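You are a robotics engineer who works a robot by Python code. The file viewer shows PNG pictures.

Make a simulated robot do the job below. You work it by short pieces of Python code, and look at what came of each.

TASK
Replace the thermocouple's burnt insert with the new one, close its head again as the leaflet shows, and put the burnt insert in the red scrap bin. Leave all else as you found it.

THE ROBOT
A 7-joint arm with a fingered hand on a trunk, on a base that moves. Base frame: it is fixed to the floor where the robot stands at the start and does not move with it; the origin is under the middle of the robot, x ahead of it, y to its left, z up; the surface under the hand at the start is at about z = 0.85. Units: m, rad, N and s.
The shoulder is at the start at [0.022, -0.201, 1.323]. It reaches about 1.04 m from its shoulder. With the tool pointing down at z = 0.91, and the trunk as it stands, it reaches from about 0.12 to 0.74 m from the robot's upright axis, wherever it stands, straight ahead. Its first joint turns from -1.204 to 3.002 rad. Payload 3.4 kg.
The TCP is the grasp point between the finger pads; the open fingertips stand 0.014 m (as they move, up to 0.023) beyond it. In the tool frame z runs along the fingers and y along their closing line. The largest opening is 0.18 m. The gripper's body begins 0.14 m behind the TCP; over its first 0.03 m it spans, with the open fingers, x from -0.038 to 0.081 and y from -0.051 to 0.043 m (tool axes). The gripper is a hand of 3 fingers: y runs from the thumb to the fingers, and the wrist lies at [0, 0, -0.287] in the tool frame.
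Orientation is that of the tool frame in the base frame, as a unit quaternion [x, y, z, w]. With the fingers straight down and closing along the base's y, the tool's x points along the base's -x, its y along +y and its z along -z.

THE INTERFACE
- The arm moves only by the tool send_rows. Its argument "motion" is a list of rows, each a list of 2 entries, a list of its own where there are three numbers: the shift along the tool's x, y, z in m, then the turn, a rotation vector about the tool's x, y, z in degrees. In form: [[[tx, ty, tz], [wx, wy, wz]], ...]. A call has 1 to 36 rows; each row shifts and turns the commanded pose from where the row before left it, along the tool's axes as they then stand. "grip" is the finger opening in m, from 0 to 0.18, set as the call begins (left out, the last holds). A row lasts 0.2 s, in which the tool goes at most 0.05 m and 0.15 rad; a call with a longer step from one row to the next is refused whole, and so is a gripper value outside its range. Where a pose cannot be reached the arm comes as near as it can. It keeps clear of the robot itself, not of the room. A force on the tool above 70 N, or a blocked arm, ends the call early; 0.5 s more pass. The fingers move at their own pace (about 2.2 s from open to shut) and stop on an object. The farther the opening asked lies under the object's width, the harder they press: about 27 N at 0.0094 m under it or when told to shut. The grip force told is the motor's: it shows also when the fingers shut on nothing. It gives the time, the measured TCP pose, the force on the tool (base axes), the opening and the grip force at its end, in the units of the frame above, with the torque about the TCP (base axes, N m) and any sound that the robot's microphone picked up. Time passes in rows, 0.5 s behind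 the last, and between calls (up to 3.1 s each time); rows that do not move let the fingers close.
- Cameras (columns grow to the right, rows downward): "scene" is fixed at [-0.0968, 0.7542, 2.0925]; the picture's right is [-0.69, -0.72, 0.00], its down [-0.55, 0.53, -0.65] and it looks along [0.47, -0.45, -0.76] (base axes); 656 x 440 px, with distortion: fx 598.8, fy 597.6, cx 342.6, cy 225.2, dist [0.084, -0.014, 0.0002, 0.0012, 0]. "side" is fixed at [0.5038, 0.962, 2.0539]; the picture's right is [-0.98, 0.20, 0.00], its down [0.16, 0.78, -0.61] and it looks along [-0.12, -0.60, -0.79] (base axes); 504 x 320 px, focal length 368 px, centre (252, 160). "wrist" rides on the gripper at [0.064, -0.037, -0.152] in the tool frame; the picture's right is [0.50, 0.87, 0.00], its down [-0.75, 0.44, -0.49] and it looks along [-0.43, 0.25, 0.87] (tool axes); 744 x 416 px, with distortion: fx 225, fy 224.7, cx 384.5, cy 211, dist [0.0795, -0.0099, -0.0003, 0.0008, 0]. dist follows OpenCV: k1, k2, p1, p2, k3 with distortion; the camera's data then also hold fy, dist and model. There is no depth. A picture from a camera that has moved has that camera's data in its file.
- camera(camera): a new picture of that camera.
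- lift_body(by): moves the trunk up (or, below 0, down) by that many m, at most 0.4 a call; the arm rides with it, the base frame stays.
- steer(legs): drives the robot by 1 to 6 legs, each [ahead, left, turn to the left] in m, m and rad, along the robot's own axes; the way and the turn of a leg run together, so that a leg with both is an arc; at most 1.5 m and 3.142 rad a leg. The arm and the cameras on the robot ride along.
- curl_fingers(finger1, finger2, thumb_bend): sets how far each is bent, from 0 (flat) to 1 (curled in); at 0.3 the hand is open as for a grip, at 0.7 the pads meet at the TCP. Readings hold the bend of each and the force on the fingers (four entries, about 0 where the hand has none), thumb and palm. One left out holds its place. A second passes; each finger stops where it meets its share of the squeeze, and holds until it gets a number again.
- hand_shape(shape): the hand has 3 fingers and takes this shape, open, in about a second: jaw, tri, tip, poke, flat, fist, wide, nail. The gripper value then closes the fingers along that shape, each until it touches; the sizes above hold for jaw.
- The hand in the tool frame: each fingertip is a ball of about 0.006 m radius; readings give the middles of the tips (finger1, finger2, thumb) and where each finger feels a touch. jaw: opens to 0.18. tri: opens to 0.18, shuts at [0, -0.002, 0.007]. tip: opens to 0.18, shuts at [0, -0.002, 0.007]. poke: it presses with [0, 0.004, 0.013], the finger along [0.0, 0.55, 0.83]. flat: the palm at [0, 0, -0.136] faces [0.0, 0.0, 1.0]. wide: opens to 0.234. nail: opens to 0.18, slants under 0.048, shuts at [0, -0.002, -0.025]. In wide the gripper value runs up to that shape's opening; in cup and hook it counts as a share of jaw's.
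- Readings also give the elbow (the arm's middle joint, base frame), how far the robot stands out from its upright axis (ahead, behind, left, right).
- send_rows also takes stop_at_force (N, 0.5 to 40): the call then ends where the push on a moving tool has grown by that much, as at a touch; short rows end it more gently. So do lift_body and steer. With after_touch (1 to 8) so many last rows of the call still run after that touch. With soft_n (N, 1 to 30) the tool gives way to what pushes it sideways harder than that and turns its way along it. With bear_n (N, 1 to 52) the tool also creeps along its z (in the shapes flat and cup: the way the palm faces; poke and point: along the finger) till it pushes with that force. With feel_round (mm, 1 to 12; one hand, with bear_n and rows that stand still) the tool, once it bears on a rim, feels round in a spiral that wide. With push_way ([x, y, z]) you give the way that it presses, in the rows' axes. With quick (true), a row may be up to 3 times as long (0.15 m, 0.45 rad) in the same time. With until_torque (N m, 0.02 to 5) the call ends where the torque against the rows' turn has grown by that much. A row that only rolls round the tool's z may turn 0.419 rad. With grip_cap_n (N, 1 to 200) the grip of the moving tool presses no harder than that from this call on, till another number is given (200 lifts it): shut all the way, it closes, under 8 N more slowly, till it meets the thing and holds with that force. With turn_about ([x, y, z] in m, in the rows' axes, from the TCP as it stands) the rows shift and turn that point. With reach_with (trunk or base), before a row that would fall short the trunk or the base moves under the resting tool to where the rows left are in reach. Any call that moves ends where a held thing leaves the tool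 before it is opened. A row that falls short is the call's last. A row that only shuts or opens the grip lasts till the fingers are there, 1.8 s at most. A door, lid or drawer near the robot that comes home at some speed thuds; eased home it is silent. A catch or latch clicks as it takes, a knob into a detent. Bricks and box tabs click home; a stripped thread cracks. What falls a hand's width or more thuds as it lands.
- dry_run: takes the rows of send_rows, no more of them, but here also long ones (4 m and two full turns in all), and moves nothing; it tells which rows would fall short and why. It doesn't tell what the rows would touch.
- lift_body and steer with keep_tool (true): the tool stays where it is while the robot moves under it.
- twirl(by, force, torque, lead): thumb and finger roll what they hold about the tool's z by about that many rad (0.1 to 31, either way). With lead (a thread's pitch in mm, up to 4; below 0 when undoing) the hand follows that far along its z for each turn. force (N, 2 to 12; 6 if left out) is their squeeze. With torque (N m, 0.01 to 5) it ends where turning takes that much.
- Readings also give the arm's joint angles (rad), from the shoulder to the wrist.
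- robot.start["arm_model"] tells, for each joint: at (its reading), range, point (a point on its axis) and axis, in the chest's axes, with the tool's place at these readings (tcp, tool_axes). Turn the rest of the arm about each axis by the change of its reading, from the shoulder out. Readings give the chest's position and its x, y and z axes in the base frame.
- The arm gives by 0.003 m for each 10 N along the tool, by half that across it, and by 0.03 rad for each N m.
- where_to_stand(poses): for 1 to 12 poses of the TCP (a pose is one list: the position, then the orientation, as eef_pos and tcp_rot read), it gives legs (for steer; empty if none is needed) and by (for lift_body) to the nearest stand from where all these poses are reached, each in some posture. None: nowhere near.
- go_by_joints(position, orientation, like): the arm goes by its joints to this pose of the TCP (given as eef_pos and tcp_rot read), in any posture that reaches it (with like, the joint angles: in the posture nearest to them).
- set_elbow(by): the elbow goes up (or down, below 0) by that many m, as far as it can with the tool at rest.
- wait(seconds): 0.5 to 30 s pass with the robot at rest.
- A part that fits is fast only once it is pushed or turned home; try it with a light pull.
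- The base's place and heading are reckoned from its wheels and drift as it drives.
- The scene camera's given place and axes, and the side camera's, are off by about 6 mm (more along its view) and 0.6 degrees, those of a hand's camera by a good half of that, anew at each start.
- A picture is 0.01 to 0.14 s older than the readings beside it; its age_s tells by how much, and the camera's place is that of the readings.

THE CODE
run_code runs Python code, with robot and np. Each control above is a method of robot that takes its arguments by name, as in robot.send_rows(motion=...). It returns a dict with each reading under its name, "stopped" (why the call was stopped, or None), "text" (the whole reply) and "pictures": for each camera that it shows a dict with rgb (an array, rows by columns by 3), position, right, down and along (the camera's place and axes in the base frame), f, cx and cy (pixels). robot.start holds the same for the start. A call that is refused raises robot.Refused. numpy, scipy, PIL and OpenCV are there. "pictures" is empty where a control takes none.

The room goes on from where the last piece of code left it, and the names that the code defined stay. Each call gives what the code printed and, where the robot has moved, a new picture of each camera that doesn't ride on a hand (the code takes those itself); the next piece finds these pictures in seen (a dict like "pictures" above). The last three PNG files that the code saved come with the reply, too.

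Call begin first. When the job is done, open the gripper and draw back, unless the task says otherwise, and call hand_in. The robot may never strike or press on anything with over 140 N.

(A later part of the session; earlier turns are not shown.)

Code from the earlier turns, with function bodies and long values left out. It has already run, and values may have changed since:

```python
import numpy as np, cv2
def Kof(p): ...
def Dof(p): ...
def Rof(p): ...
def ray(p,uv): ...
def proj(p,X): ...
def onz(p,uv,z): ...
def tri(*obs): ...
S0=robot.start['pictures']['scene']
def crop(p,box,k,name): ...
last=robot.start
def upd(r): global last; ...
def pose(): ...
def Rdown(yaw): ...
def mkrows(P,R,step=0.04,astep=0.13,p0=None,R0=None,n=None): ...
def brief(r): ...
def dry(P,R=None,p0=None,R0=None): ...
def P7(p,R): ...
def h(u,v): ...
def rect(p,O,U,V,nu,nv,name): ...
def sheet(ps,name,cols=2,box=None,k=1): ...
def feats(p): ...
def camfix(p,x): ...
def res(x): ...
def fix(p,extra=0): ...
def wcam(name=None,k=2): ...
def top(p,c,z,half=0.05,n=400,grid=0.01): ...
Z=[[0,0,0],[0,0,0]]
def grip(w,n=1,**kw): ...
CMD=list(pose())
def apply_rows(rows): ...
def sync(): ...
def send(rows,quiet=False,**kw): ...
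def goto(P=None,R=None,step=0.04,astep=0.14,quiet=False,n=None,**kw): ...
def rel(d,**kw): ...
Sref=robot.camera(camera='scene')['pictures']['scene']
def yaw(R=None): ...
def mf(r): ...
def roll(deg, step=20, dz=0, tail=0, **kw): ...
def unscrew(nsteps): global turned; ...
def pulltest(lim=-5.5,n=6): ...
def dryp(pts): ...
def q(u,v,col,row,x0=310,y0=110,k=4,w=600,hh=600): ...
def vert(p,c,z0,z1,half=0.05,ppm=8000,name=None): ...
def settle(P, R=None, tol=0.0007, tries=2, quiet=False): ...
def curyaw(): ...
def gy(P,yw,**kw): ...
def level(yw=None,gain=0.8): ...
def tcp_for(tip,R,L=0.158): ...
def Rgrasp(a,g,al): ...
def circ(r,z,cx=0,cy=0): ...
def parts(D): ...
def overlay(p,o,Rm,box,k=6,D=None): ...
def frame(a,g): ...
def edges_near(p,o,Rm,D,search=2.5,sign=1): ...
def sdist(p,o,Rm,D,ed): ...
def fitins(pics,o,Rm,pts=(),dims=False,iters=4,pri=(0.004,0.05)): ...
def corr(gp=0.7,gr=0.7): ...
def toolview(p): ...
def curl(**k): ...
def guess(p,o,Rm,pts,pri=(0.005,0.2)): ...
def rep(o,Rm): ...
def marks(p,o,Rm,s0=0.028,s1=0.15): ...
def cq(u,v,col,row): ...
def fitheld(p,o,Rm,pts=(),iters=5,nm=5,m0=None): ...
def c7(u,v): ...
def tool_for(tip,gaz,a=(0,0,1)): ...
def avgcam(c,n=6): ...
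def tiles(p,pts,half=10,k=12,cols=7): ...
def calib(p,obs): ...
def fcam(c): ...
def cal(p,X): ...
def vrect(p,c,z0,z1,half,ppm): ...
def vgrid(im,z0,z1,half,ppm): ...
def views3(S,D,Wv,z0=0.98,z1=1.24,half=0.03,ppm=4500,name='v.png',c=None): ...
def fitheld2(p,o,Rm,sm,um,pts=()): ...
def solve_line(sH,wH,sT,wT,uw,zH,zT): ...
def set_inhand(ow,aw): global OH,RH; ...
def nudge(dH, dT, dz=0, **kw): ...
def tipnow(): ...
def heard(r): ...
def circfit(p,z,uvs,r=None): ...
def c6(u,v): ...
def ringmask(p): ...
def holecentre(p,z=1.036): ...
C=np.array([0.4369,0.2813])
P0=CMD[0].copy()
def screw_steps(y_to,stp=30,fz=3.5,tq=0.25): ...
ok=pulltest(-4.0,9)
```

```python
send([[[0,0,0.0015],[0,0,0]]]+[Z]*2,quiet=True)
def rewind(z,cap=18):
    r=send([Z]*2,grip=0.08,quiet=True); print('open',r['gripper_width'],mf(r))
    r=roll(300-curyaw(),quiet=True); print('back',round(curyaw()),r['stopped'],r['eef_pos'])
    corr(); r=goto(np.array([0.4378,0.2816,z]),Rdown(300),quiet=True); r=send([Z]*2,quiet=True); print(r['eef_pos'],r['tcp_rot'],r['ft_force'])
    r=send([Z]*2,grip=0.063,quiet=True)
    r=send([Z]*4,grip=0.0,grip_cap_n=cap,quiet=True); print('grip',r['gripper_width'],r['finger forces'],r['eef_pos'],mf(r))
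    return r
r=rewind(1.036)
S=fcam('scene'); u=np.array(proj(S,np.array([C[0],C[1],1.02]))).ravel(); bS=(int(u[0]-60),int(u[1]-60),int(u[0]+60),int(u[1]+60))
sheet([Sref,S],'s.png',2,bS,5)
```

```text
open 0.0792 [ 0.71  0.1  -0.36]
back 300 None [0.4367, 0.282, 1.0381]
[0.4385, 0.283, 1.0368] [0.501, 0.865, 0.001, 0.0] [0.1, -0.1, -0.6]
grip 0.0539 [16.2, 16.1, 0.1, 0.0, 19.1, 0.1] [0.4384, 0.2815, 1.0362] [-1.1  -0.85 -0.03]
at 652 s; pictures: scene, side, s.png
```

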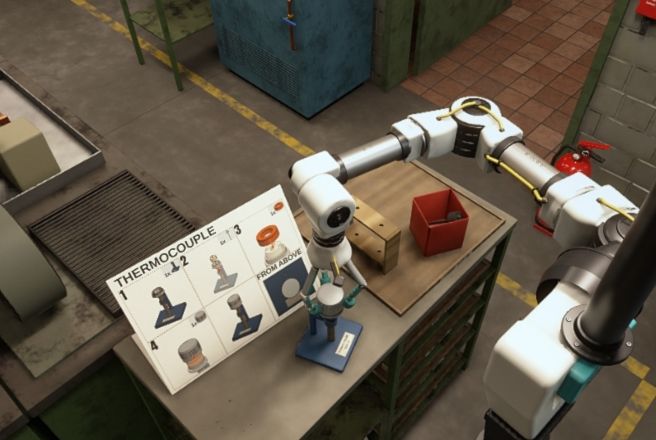

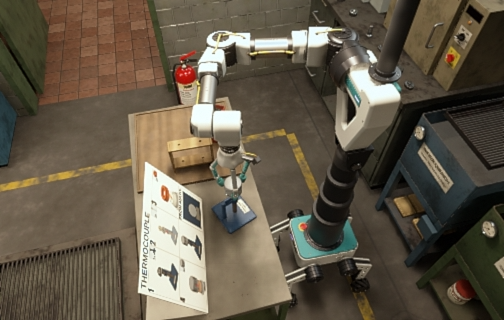

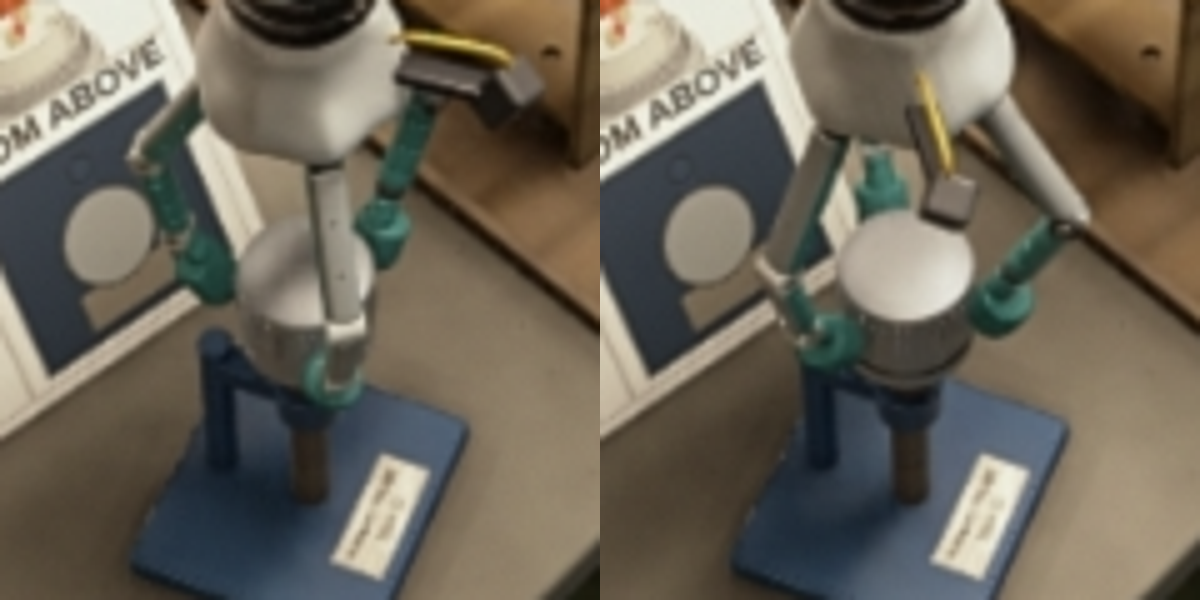

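```python
r=screw_steps(0,fz=2.5)
```

```text
270 [0.4376 0.2814 1.0352] [0.4382, 0.2811, 1.0357] [-1.18 -1.49  1.16] [-0.01, -0.04, 0.06] 0.0539 None []
240 [0.4373 0.2811 1.0348] [0.4368, 0.281, 1.0357] [-0.41 -0.29  3.07] [-0.03, -0.03, 0.03] 0.0538 None []
210 [0.4373 0.2811 1.0348] [0.4365, 0.2809, 1.0357] [-0.01 -0.13  2.95] [-0.04, -0.04, 0.04] 0.0537 None []
180 [0.4373 0.2811 1.0348] [0.4364, 0.2805, 1.0354] [-0.42  0.17  2.07] [-0.05, -0.06, 0.04] 0.0538 None []
150 [0.4373 0.2811 1.0346] [0.438, 0.2812, 1.0348] [ 0.58 -0.6   2.53] [-0.01, 0.01, 0.02] 0.0538 None []
120 [0.4373 0.2811 1.0344] [0.4381, 0.2815, 1.0347] [-1.63 -0.26  2.99] [-0.04, 0.06, 0.02] 0.0538 None []
90 [0.437  0.2811 1.0344] [0.4357, 0.2805, 1.035] [-1.82 -0.9   1.23] [0.04, 0.0, 0.01] 0.0548 None []
60 [0.4367 0.281  1.034 ] [0.4357, 0.2806, 1.0348] [-0.85  1.76  0.4 ] [0.0, -0.01, 0.03] 0.0548 None []
30 [0.4365 0.2813 1.0333] [0.4366, 0.2816, 1.0335] [-1.22  2.06  1.98] [-0.01, 0.0, 0.01] 0.0546 None []
0 [0.4362 0.2817 1.0331] [0.4369, 0.2818, 1.0333] [1.01 1.33 2.77] [0.0, 0.0, 0.01] 0.0546 None []
at 663 s; pictures: scene, side
```

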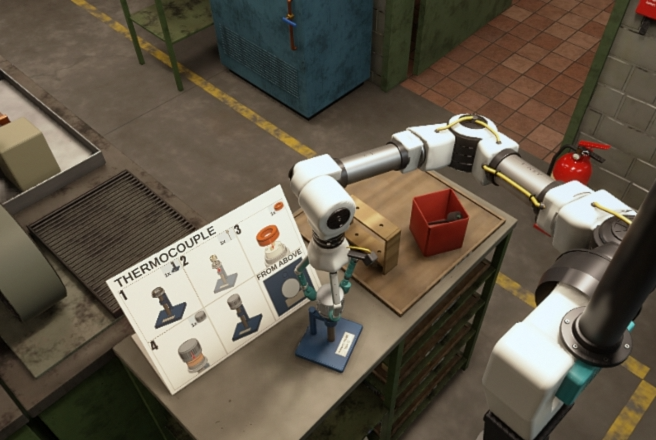

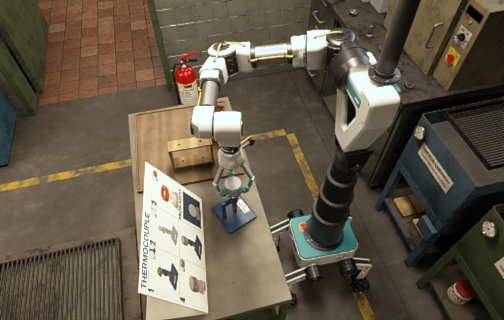

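```python
r=rewind(1.033)
S=fcam('scene'); sheet([Sref,S],'s.png',2,bS,5)
r=screw_steps(0,fz=2.0)
```

```text
open 0.079 [0.3  0.29 0.97]
back 300 None [0.4345, 0.2824, 1.0342]
[0.4386, 0.2812, 1.0332] [0.502, 0.865, -0.001, 0.002] [-0.1, -0.4, 0.0]
grip 0.0543 [17.8, 15.6, 0.1, 0.0, 18.9, 0.0] [0.4382, 0.2812, 1.0328] [-0.48 -0.13  0.1 ]
270 [0.4378 0.2816 1.0324] [0.4381, 0.2803, 1.0318] [-3.6  -1.31  0.02] [-0.04, -0.01, 0.04] 0.0544 None []
240 [0.4372 0.2813 1.0318] [0.4382, 0.2799, 1.0312] [-3.22 -0.31  0.04] [0.0, 0.05, 0.04] 0.0546 None []
210 [0.4366 0.2813 1.0312] [0.4377, 0.28, 1.0308] [-3.51 -1.    1.06] [-0.02, 0.05, 0.0] 0.0546 None []
180 [0.436  0.2811 1.0308] [0.4366, 0.281, 1.0309] [-3.89 -0.62  0.12] [-0.07, 0.04, 0.05] 0.0544 None []
150 [0.4354 0.2811 1.0302] [0.437, 0.2826, 1.0307] [-3.09 -1.12  1.96] [-0.1, 0.07, 0.04] 0.0544 None []
120 [0.4348 0.2809 1.0301] [0.4369, 0.2827, 1.0305] [-1.4   1.14  2.14] [-0.04, 0.02, 0.04] 0.0549 None []
90 [0.4345 0.2811 1.03  ] [0.4369, 0.2828, 1.0303] [0.4  2.53 2.67] [-0.01, 0.04, 0.04] 0.055 None []
60 [0.4345 0.2816 1.03  ] [0.4363, 0.2809, 1.0301] [1.08 1.46 2.62] [0.05, 0.02, 0.04] 0.0549 None []
30 [0.4347 0.2819 1.0301] [0.4365, 0.281, 1.0301] [2.44 0.43 0.43] [0.01, 0.01, 0.03] 0.0549 None []
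0 [0.4352 0.2819 1.0295] [0.4372, 0.2818, 1.0307] [0.74 1.64 0.02] [0.02, 0.05, 0.05] 0.055 None []
at 683 s; pictures: scene, side, s.png
```

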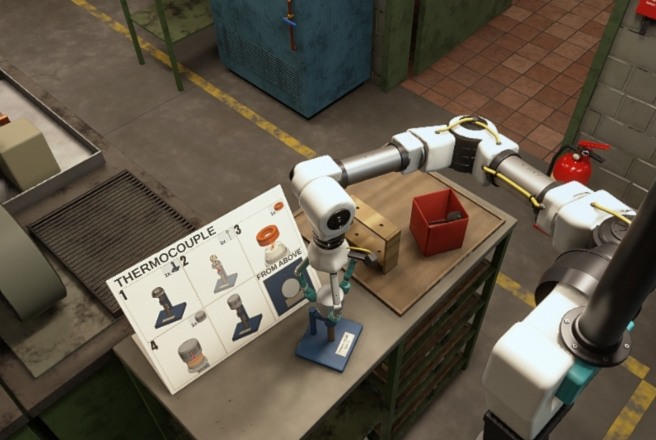

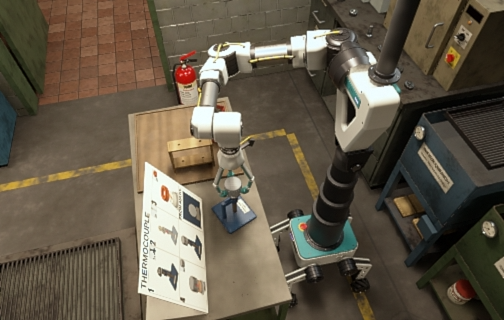

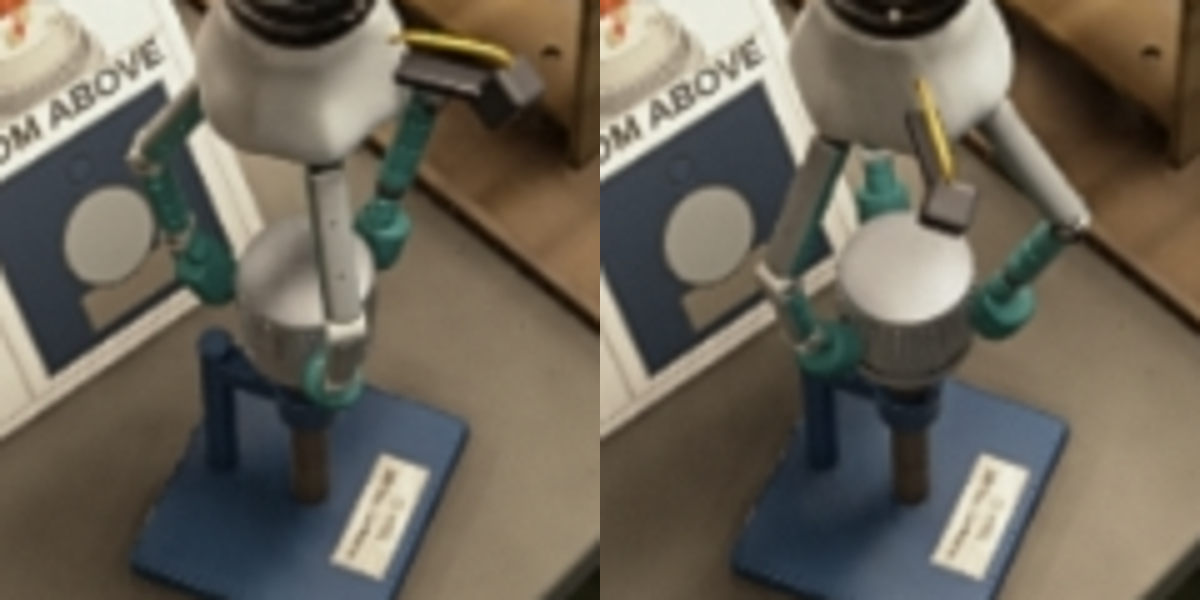

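```python
r=rewind(1.031,cap=22)
S=fcam('scene'); sheet([Sref,S],'s.png',2,bS,5)
def screw_fine(y_to,stp=15,fz=1.5,tq=0.2):
    while curyaw()-y_to>5:
        d=min(stp,curyaw()-y_to)
        f=mf(last)
        dz=float(np.clip((f[2]-fz)*0.0002,-0.001,0.001))-0.003*d/360
        dxy=np.clip(f[:2]*0.00015,-0.0005,0.0005)*(np.abs(f[:2])>0.8)
        dl=CMD[1].inv().apply([dxy[0],dxy[1],dz])
        r=send([[list(dl),[0,0,d/3]],[[0,0,0],[0,0,d/3]],[[0,0,0],[0,0,d/3]]]+[Z]*3,quiet=True,until_torque=tq)
        print(round(curyaw(),1),np.round(CMD[0],4),r['eef_pos'],mf(r),r['ft_torque'],r['gripper_width'],r['stopped'],heard(r))
        if r['stopped'] or abs(r['ft_torque'][2])>0.16: return r
    return r
r=screw_fine(0)
```

```text
open 0.0795 [0.38 0.31 0.39]
back 300 None [0.4364, 0.2819, 1.03]
[0.4384, 0.2808, 1.0314] [0.501, 0.865, 0.0, 0.0] [-0.7, -0.8, -0.2]
grip 0.0539 [20.1, 19.2, 0.0, 0.1, 22.6, 0.0] [0.4379, 0.2805, 1.0308] [-0.59 -0.6   0.17]
285.0 [0.4378 0.2816 1.0306] [0.4385, 0.2812, 1.0301] [-1.75 -2.39  0.2 ] [-0.01, -0.02, 0.05] 0.0541 None []
270.0 [0.4375 0.2812 1.0302] [0.4385, 0.2809, 1.03] [-1.56 -1.19  0.16] [-0.05, -0.01, 0.03] 0.0541 None []
255.0 [0.4373 0.2811 1.0298] [0.4375, 0.2808, 1.0297] [-1.02 -0.74  2.29] [-0.01, 0.02, 0.06] 0.0541 None []
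240.0 [0.4372 0.2811 1.0299] [0.4373, 0.2805, 1.0296] [-1.52 -1.94  2.84] [-0.01, -0.01, 0.05] 0.0541 None []
225.0 [0.4369 0.2808 1.03  ] [0.4368, 0.2792, 1.0295] [-1.35 -1.63  2.29] [0.03, 0.03, 0.03] 0.0541 None []
210.0 [0.4367 0.2805 1.03  ] [0.4363, 0.2793, 1.0295] [-2.15 -2.    2.3 ] [-0.01, -0.01, 0.02] 0.0541 None []
195.0 [0.4364 0.2802 1.0301] [0.4367, 0.2802, 1.0294] [-2.3  -1.8   0.07] [-0.03, -0.02, 0.07] 0.0541 None []
180.0 [0.4361 0.28   1.0297] [0.4355, 0.2809, 1.0288] [-0.2  -1.41  2.38] [0.0, -0.02, 0.03] 0.0541 None []
165.0 [0.4361 0.2797 1.0297] [0.4353, 0.2809, 1.0289] [-1.73  1.17 -0.23] [0.01, 0.0, 0.06] 0.0542 None []
150.0 [0.4358 0.2799 1.0292] [0.435, 0.2812, 1.0286] [-1.24  1.63  1.93] [-0.01, -0.03, 0.05] 0.0544 None []
135.0 [0.4356 0.2802 1.0292] [0.4355, 0.282, 1.0296] [-2.53  2.15 -0.06] [0.02, 0.03, 0.11] 0.0538 None []
120.0 [0.4352 0.2805 1.0288] [0.4357, 0.2825, 1.0294] [-3.82  2.27  1.7 ] [0.01, 0.04, 0.29] 0.0538 None []
at 709 s; pictures: scene, side, s.png
```

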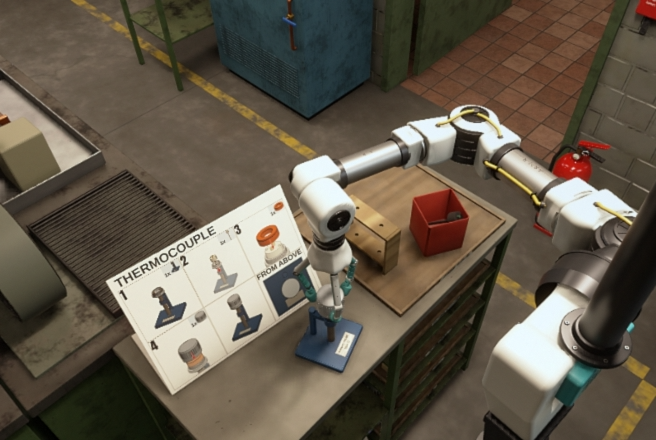

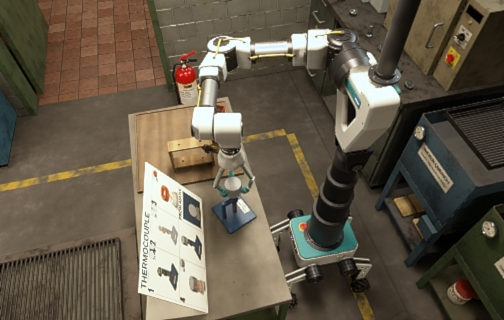

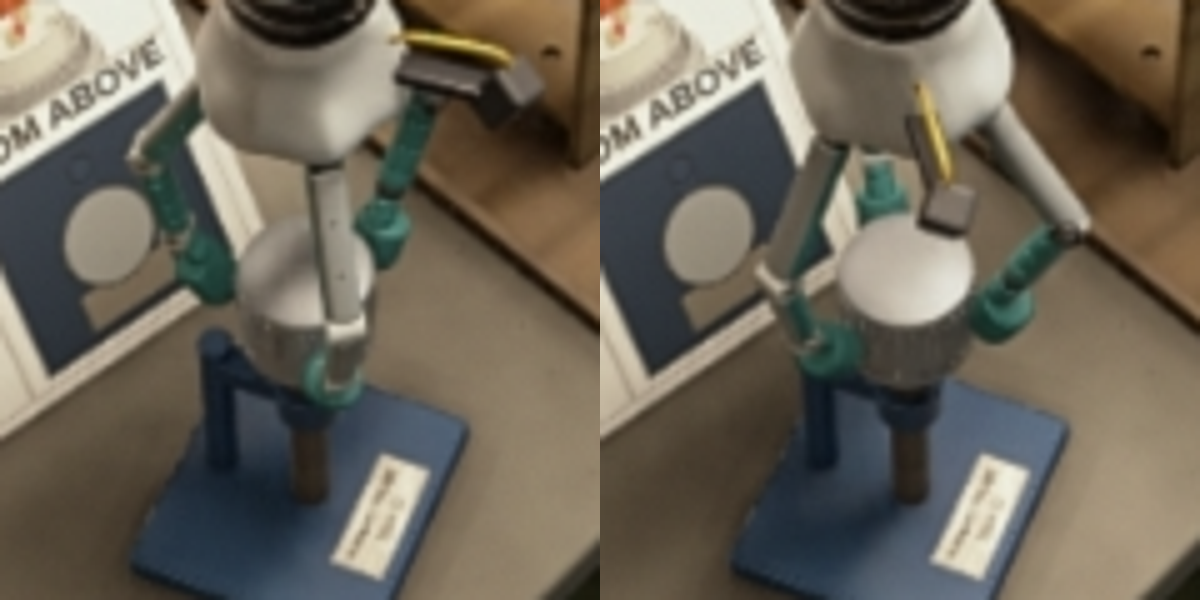

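```python
Sa=fcam('scene')
for i in range(5):
    r=send([[[0,0,0],[0,0,2.0]]]+[Z]*3,quiet=True)
    print(round(curyaw(),1),r['eef_pos'],mf(r),r['ft_torque'],r['gripper_width'],r['finger forces'],r['stopped'],heard(r))
    if r['ft_torque'][2]>0.42: break
S=fcam('scene'); sheet([Sref,Sa,S],'s.png',3,bS,4)
```

```text
118.0 [0.4356, 0.2825, 1.0294] [-2.93  3.27  1.28] [0.01, 0.0, 0.32] 0.0538 [20.5, 21.7, 0.1, 0.1, 24.7, 0.1] None []
116.0 [0.4358, 0.2824, 1.0292] [-2.6   3.21  3.49] [0.02, -0.02, 0.32] 0.0538 [20.0, 21.1, 0.1, 0.0, 24.1, 0.1] None []
114.0 [0.434, 0.2821, 1.0291] [-1.98  3.06  2.08] [0.02, 0.02, 0.48] 0.0538 [21.2, 19.7, 0.0, 0.0, 25.4, 0.0] None []
at 712 s; pictures: scene, side, s.png
```

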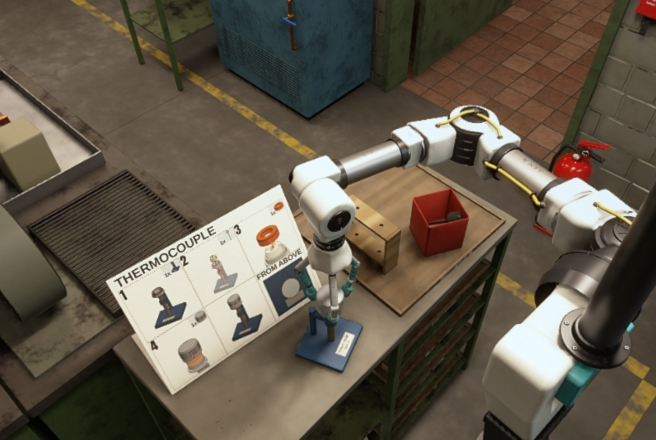

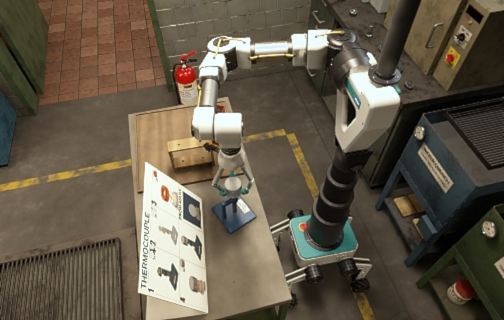

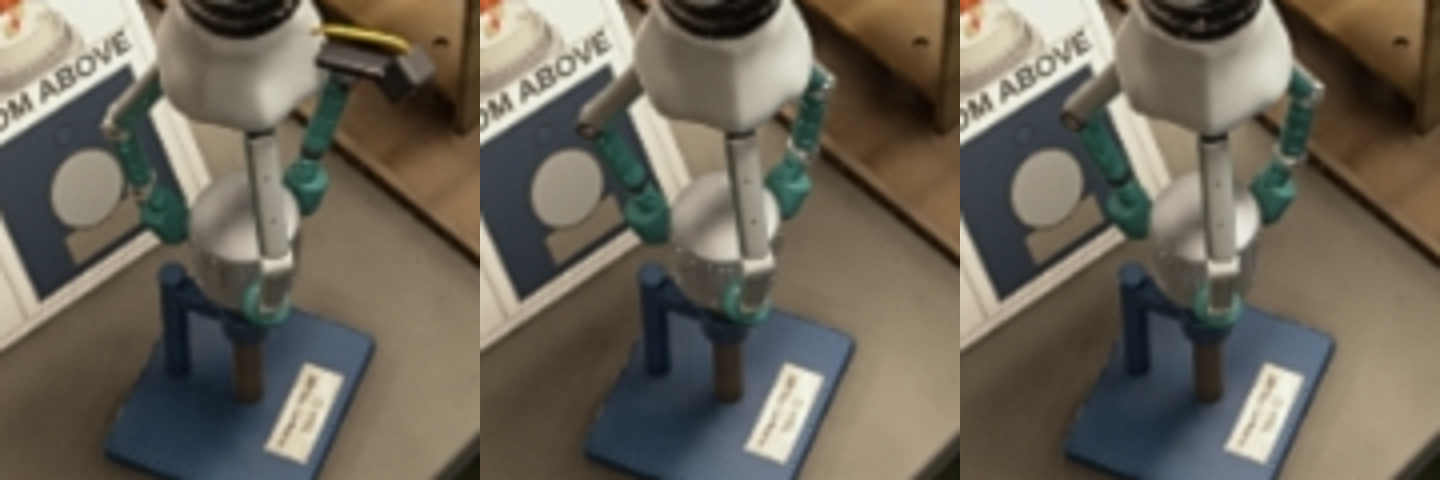

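```python
r=send([Z]*3,grip=0.09,quiet=True); print(r['gripper_width'],mf(r),r['ft_torque'],heard(r))
corr()
r=rel([0,0,0.05],quiet=True); brief(r)
w1=wcam('w.png')
r=rel([-0.02,0,0.10],quiet=True); brief(r)
S=fcam('scene'); D=fcam('side')
sheet([S0,Sref,S],'s.png',3,bS,4)
```

```text
0.0898 [-0.28  0.31  0.09] [-0.01, -0.01, 0.0] []
{'stopped': None, 'eef_pos': [0.4355, 0.2809, 1.078], 'tcp_rot': [0.839, -0.545, -0.002, -0.001], 'ft_force': [-0.4, -0.2, -0.3], 'ft_torque': [-0.02, -0.02, 0.03], 'gripper_width': 0.0899, 'grip_force': 0.0, 'finger forces': [0.0, 0.0, 0.0, 0.1, 0.0, 0.0], 'joint angles': [1.55, 0.323, -1.429, 1.703, -1.583, 1.707, 0.958]}
   >> ["joints allow a turn about the tool's z of: [2.094, -3.84]"]
{'stopped': None, 'eef_pos': [0.4166, 0.2798, 1.178], 'tcp_rot': [0.839, -0.545, -0.002, -0.001], 'ft_force': [-0.1, -0.4, 0.2], 'ft_torque': [-0.01, 0.03, 0.06], 'gripper_width': 0.0899, 'grip_force': 0.1, 'finger forces': [0.0, 0.0, 0.0, 0.0, 0.0, 0.0], 'joint angles': [1.759, 0.318, -1.421, 1.698, -1.374, 1.751, 0.991]}
   >> ["joints allow a turn about the tool's z of: [2.094, -4.014]"]
at 717 s; pictures: scene, side, w.png, s.png
```

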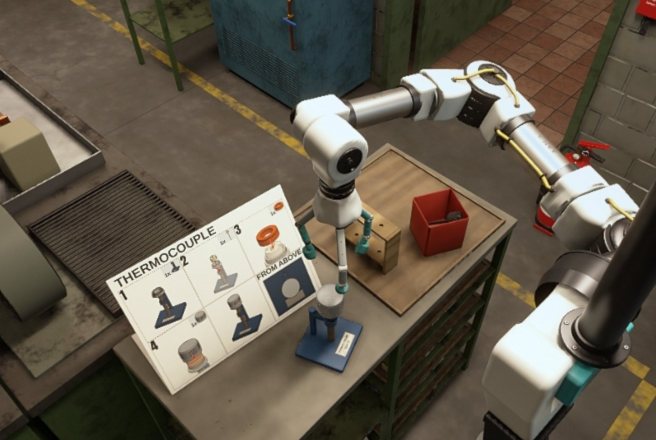

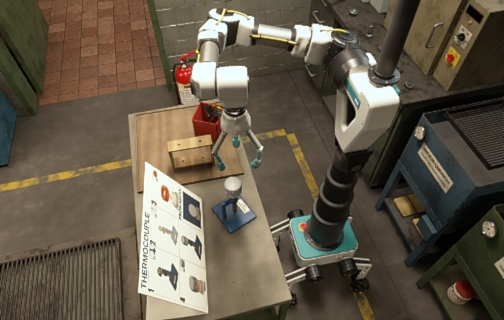

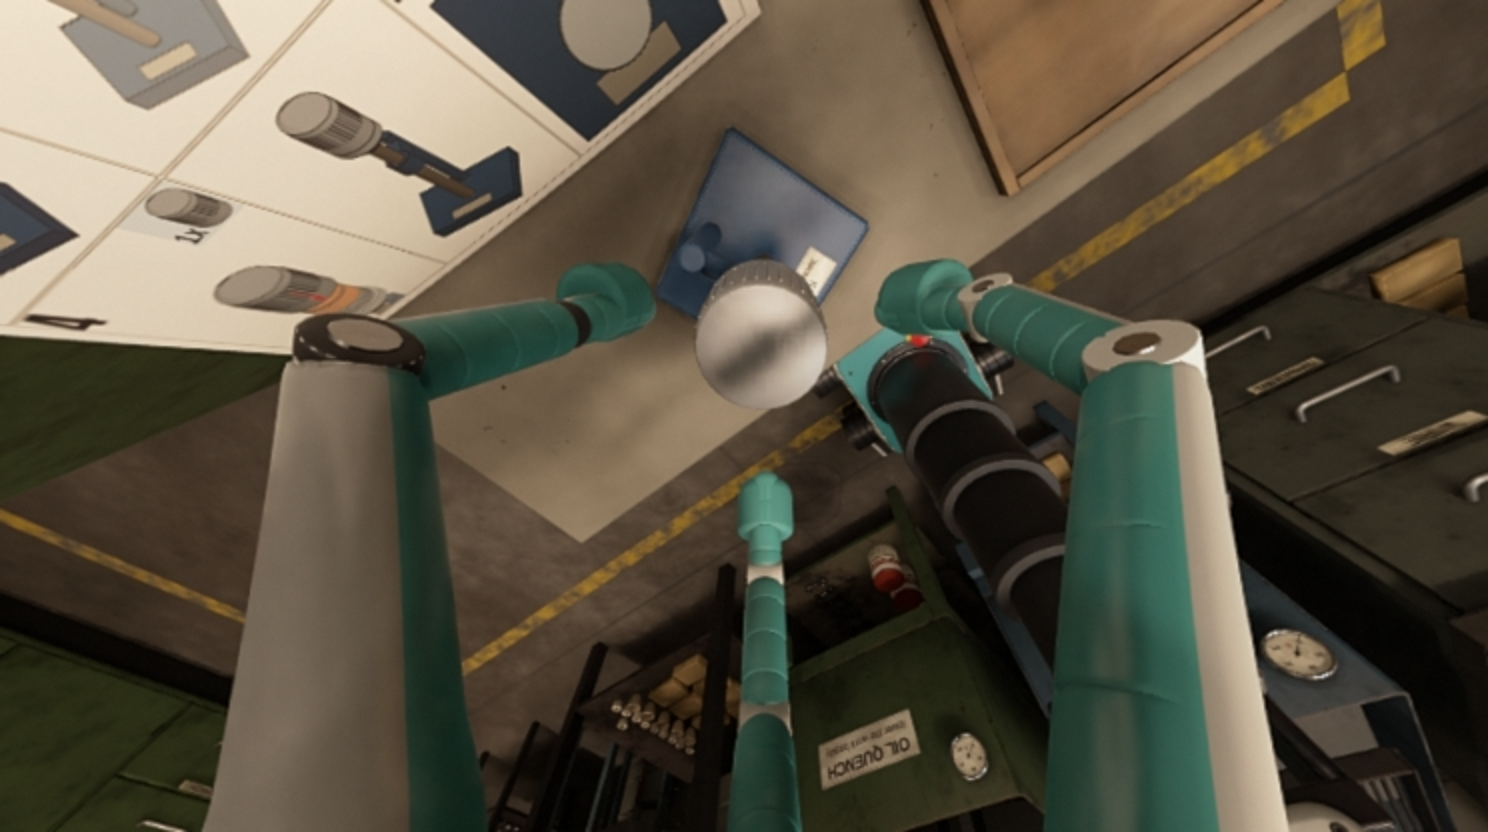

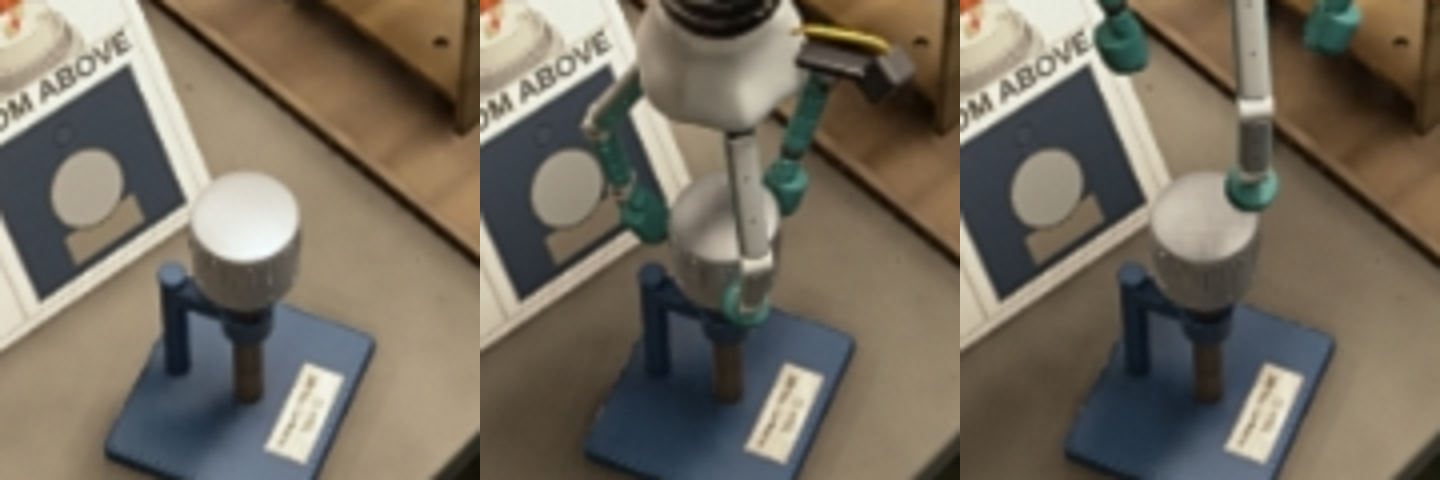

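```python
P=np.array([0.36,-0.05,1.17])
print(dryp([(P,Rdown(114))]))
r=gy(P,114,quiet=True); brief(r)
w=wcam('w.png')
S=fcam('scene'); D=fcam('side')
St=robot.start['pictures']['scene']
sheet([St,S],'s.png',2,(90,130,530,420),2)
sheet([S0,S],'s2.png',2,(295,275,370,375),8)
```

```text
every row is in reach
fingertips at the last pose, as now bent (base frame): [[0.348, -0.1, 1.162], [0.314, -0.019, 1.162], [0.402, -0.029, 1.161]]
None
{'stopped': None, 'eef_pos': [0.3549, -0.0486, 1.1666], 'tcp_rot': [0.834, -0.552, 0.0, -0.003], 'ft_force': [-0.5, -0.5, -0.5], 'ft_torque': [0.0, -0.02, 0.01], 'gripper_width': 0.0899, 'grip_force': 0.0, 'finger forces': [0.1, 0.1, 0.0, 0.1, 0.0, 0.0], 'joint angles': [1.672, 1.244, -1.295, 2.128, -1.351, 1.861, 0.517]}
   >> ["joints allow a turn about the tool's z of: [2.443, -3.491]"]
at 719 s; pictures: scene, side, w.png, s.png, s2.png
```

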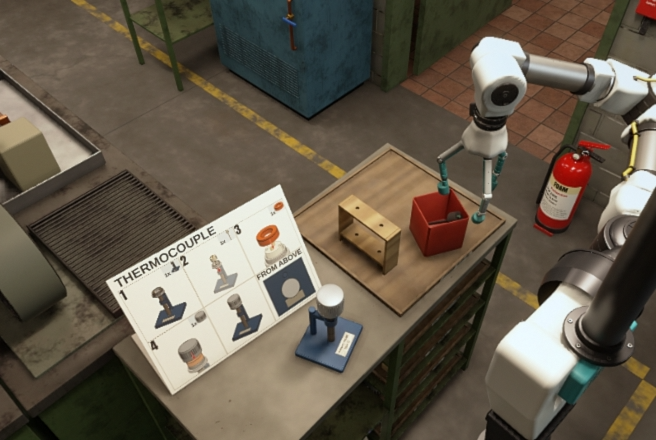

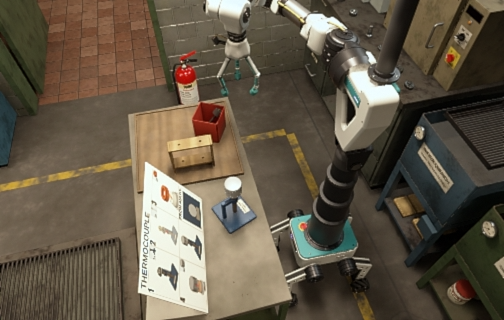

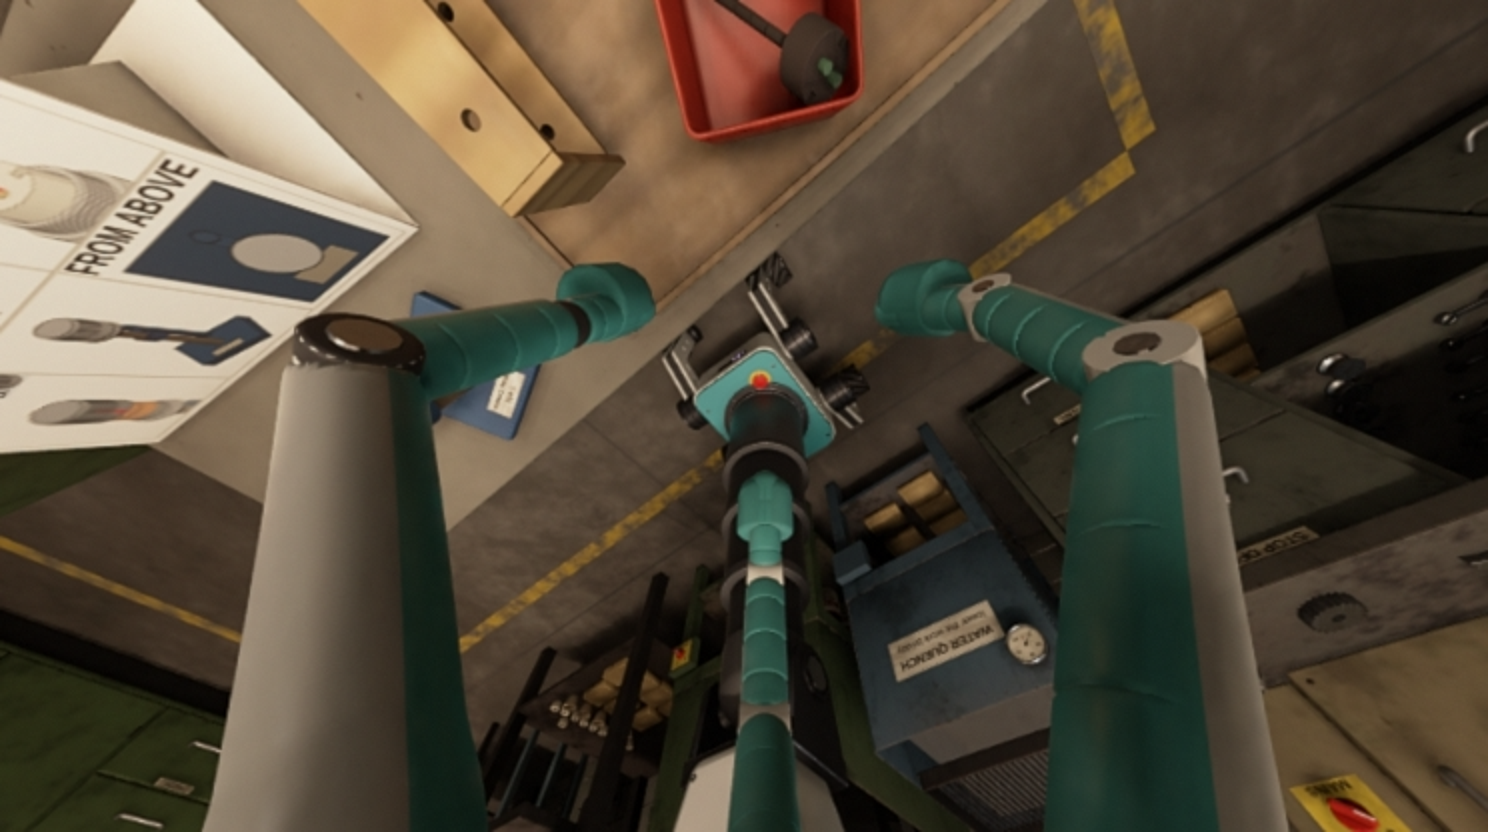

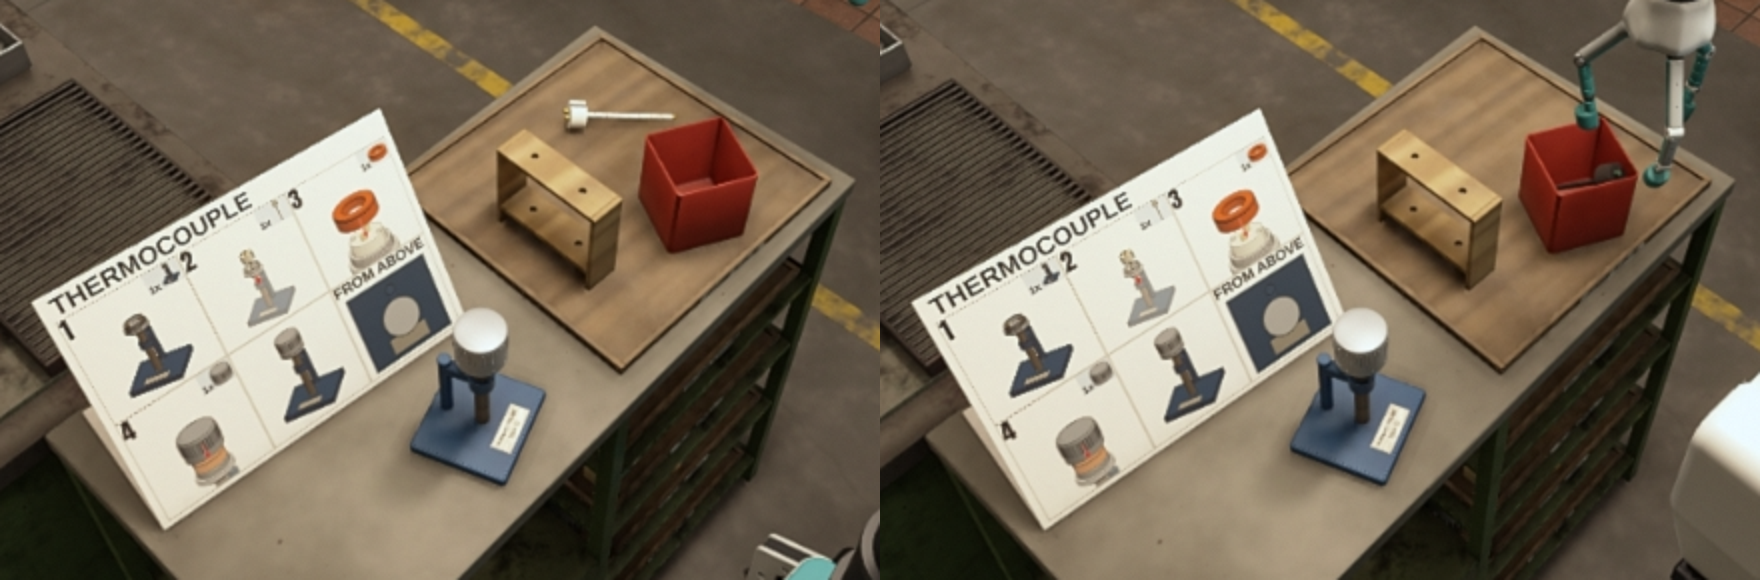

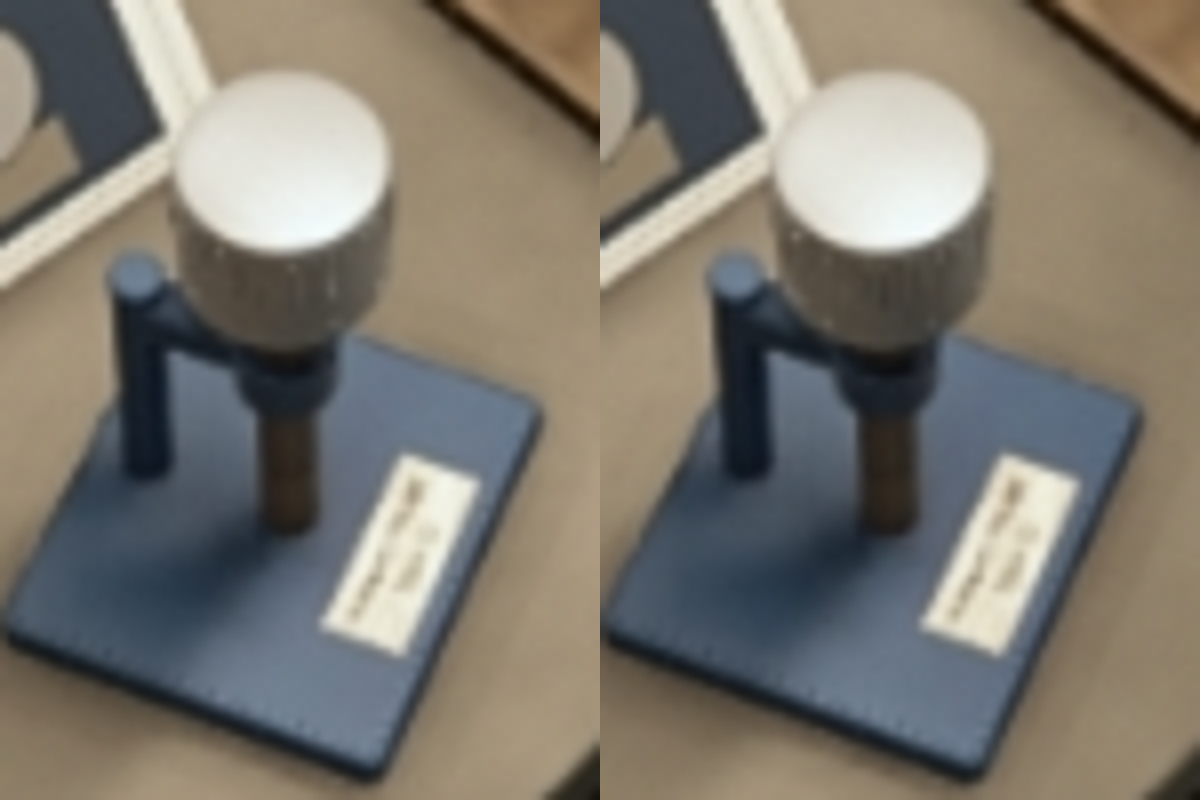

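Request:
hand_in()

```text
Handed in.
```

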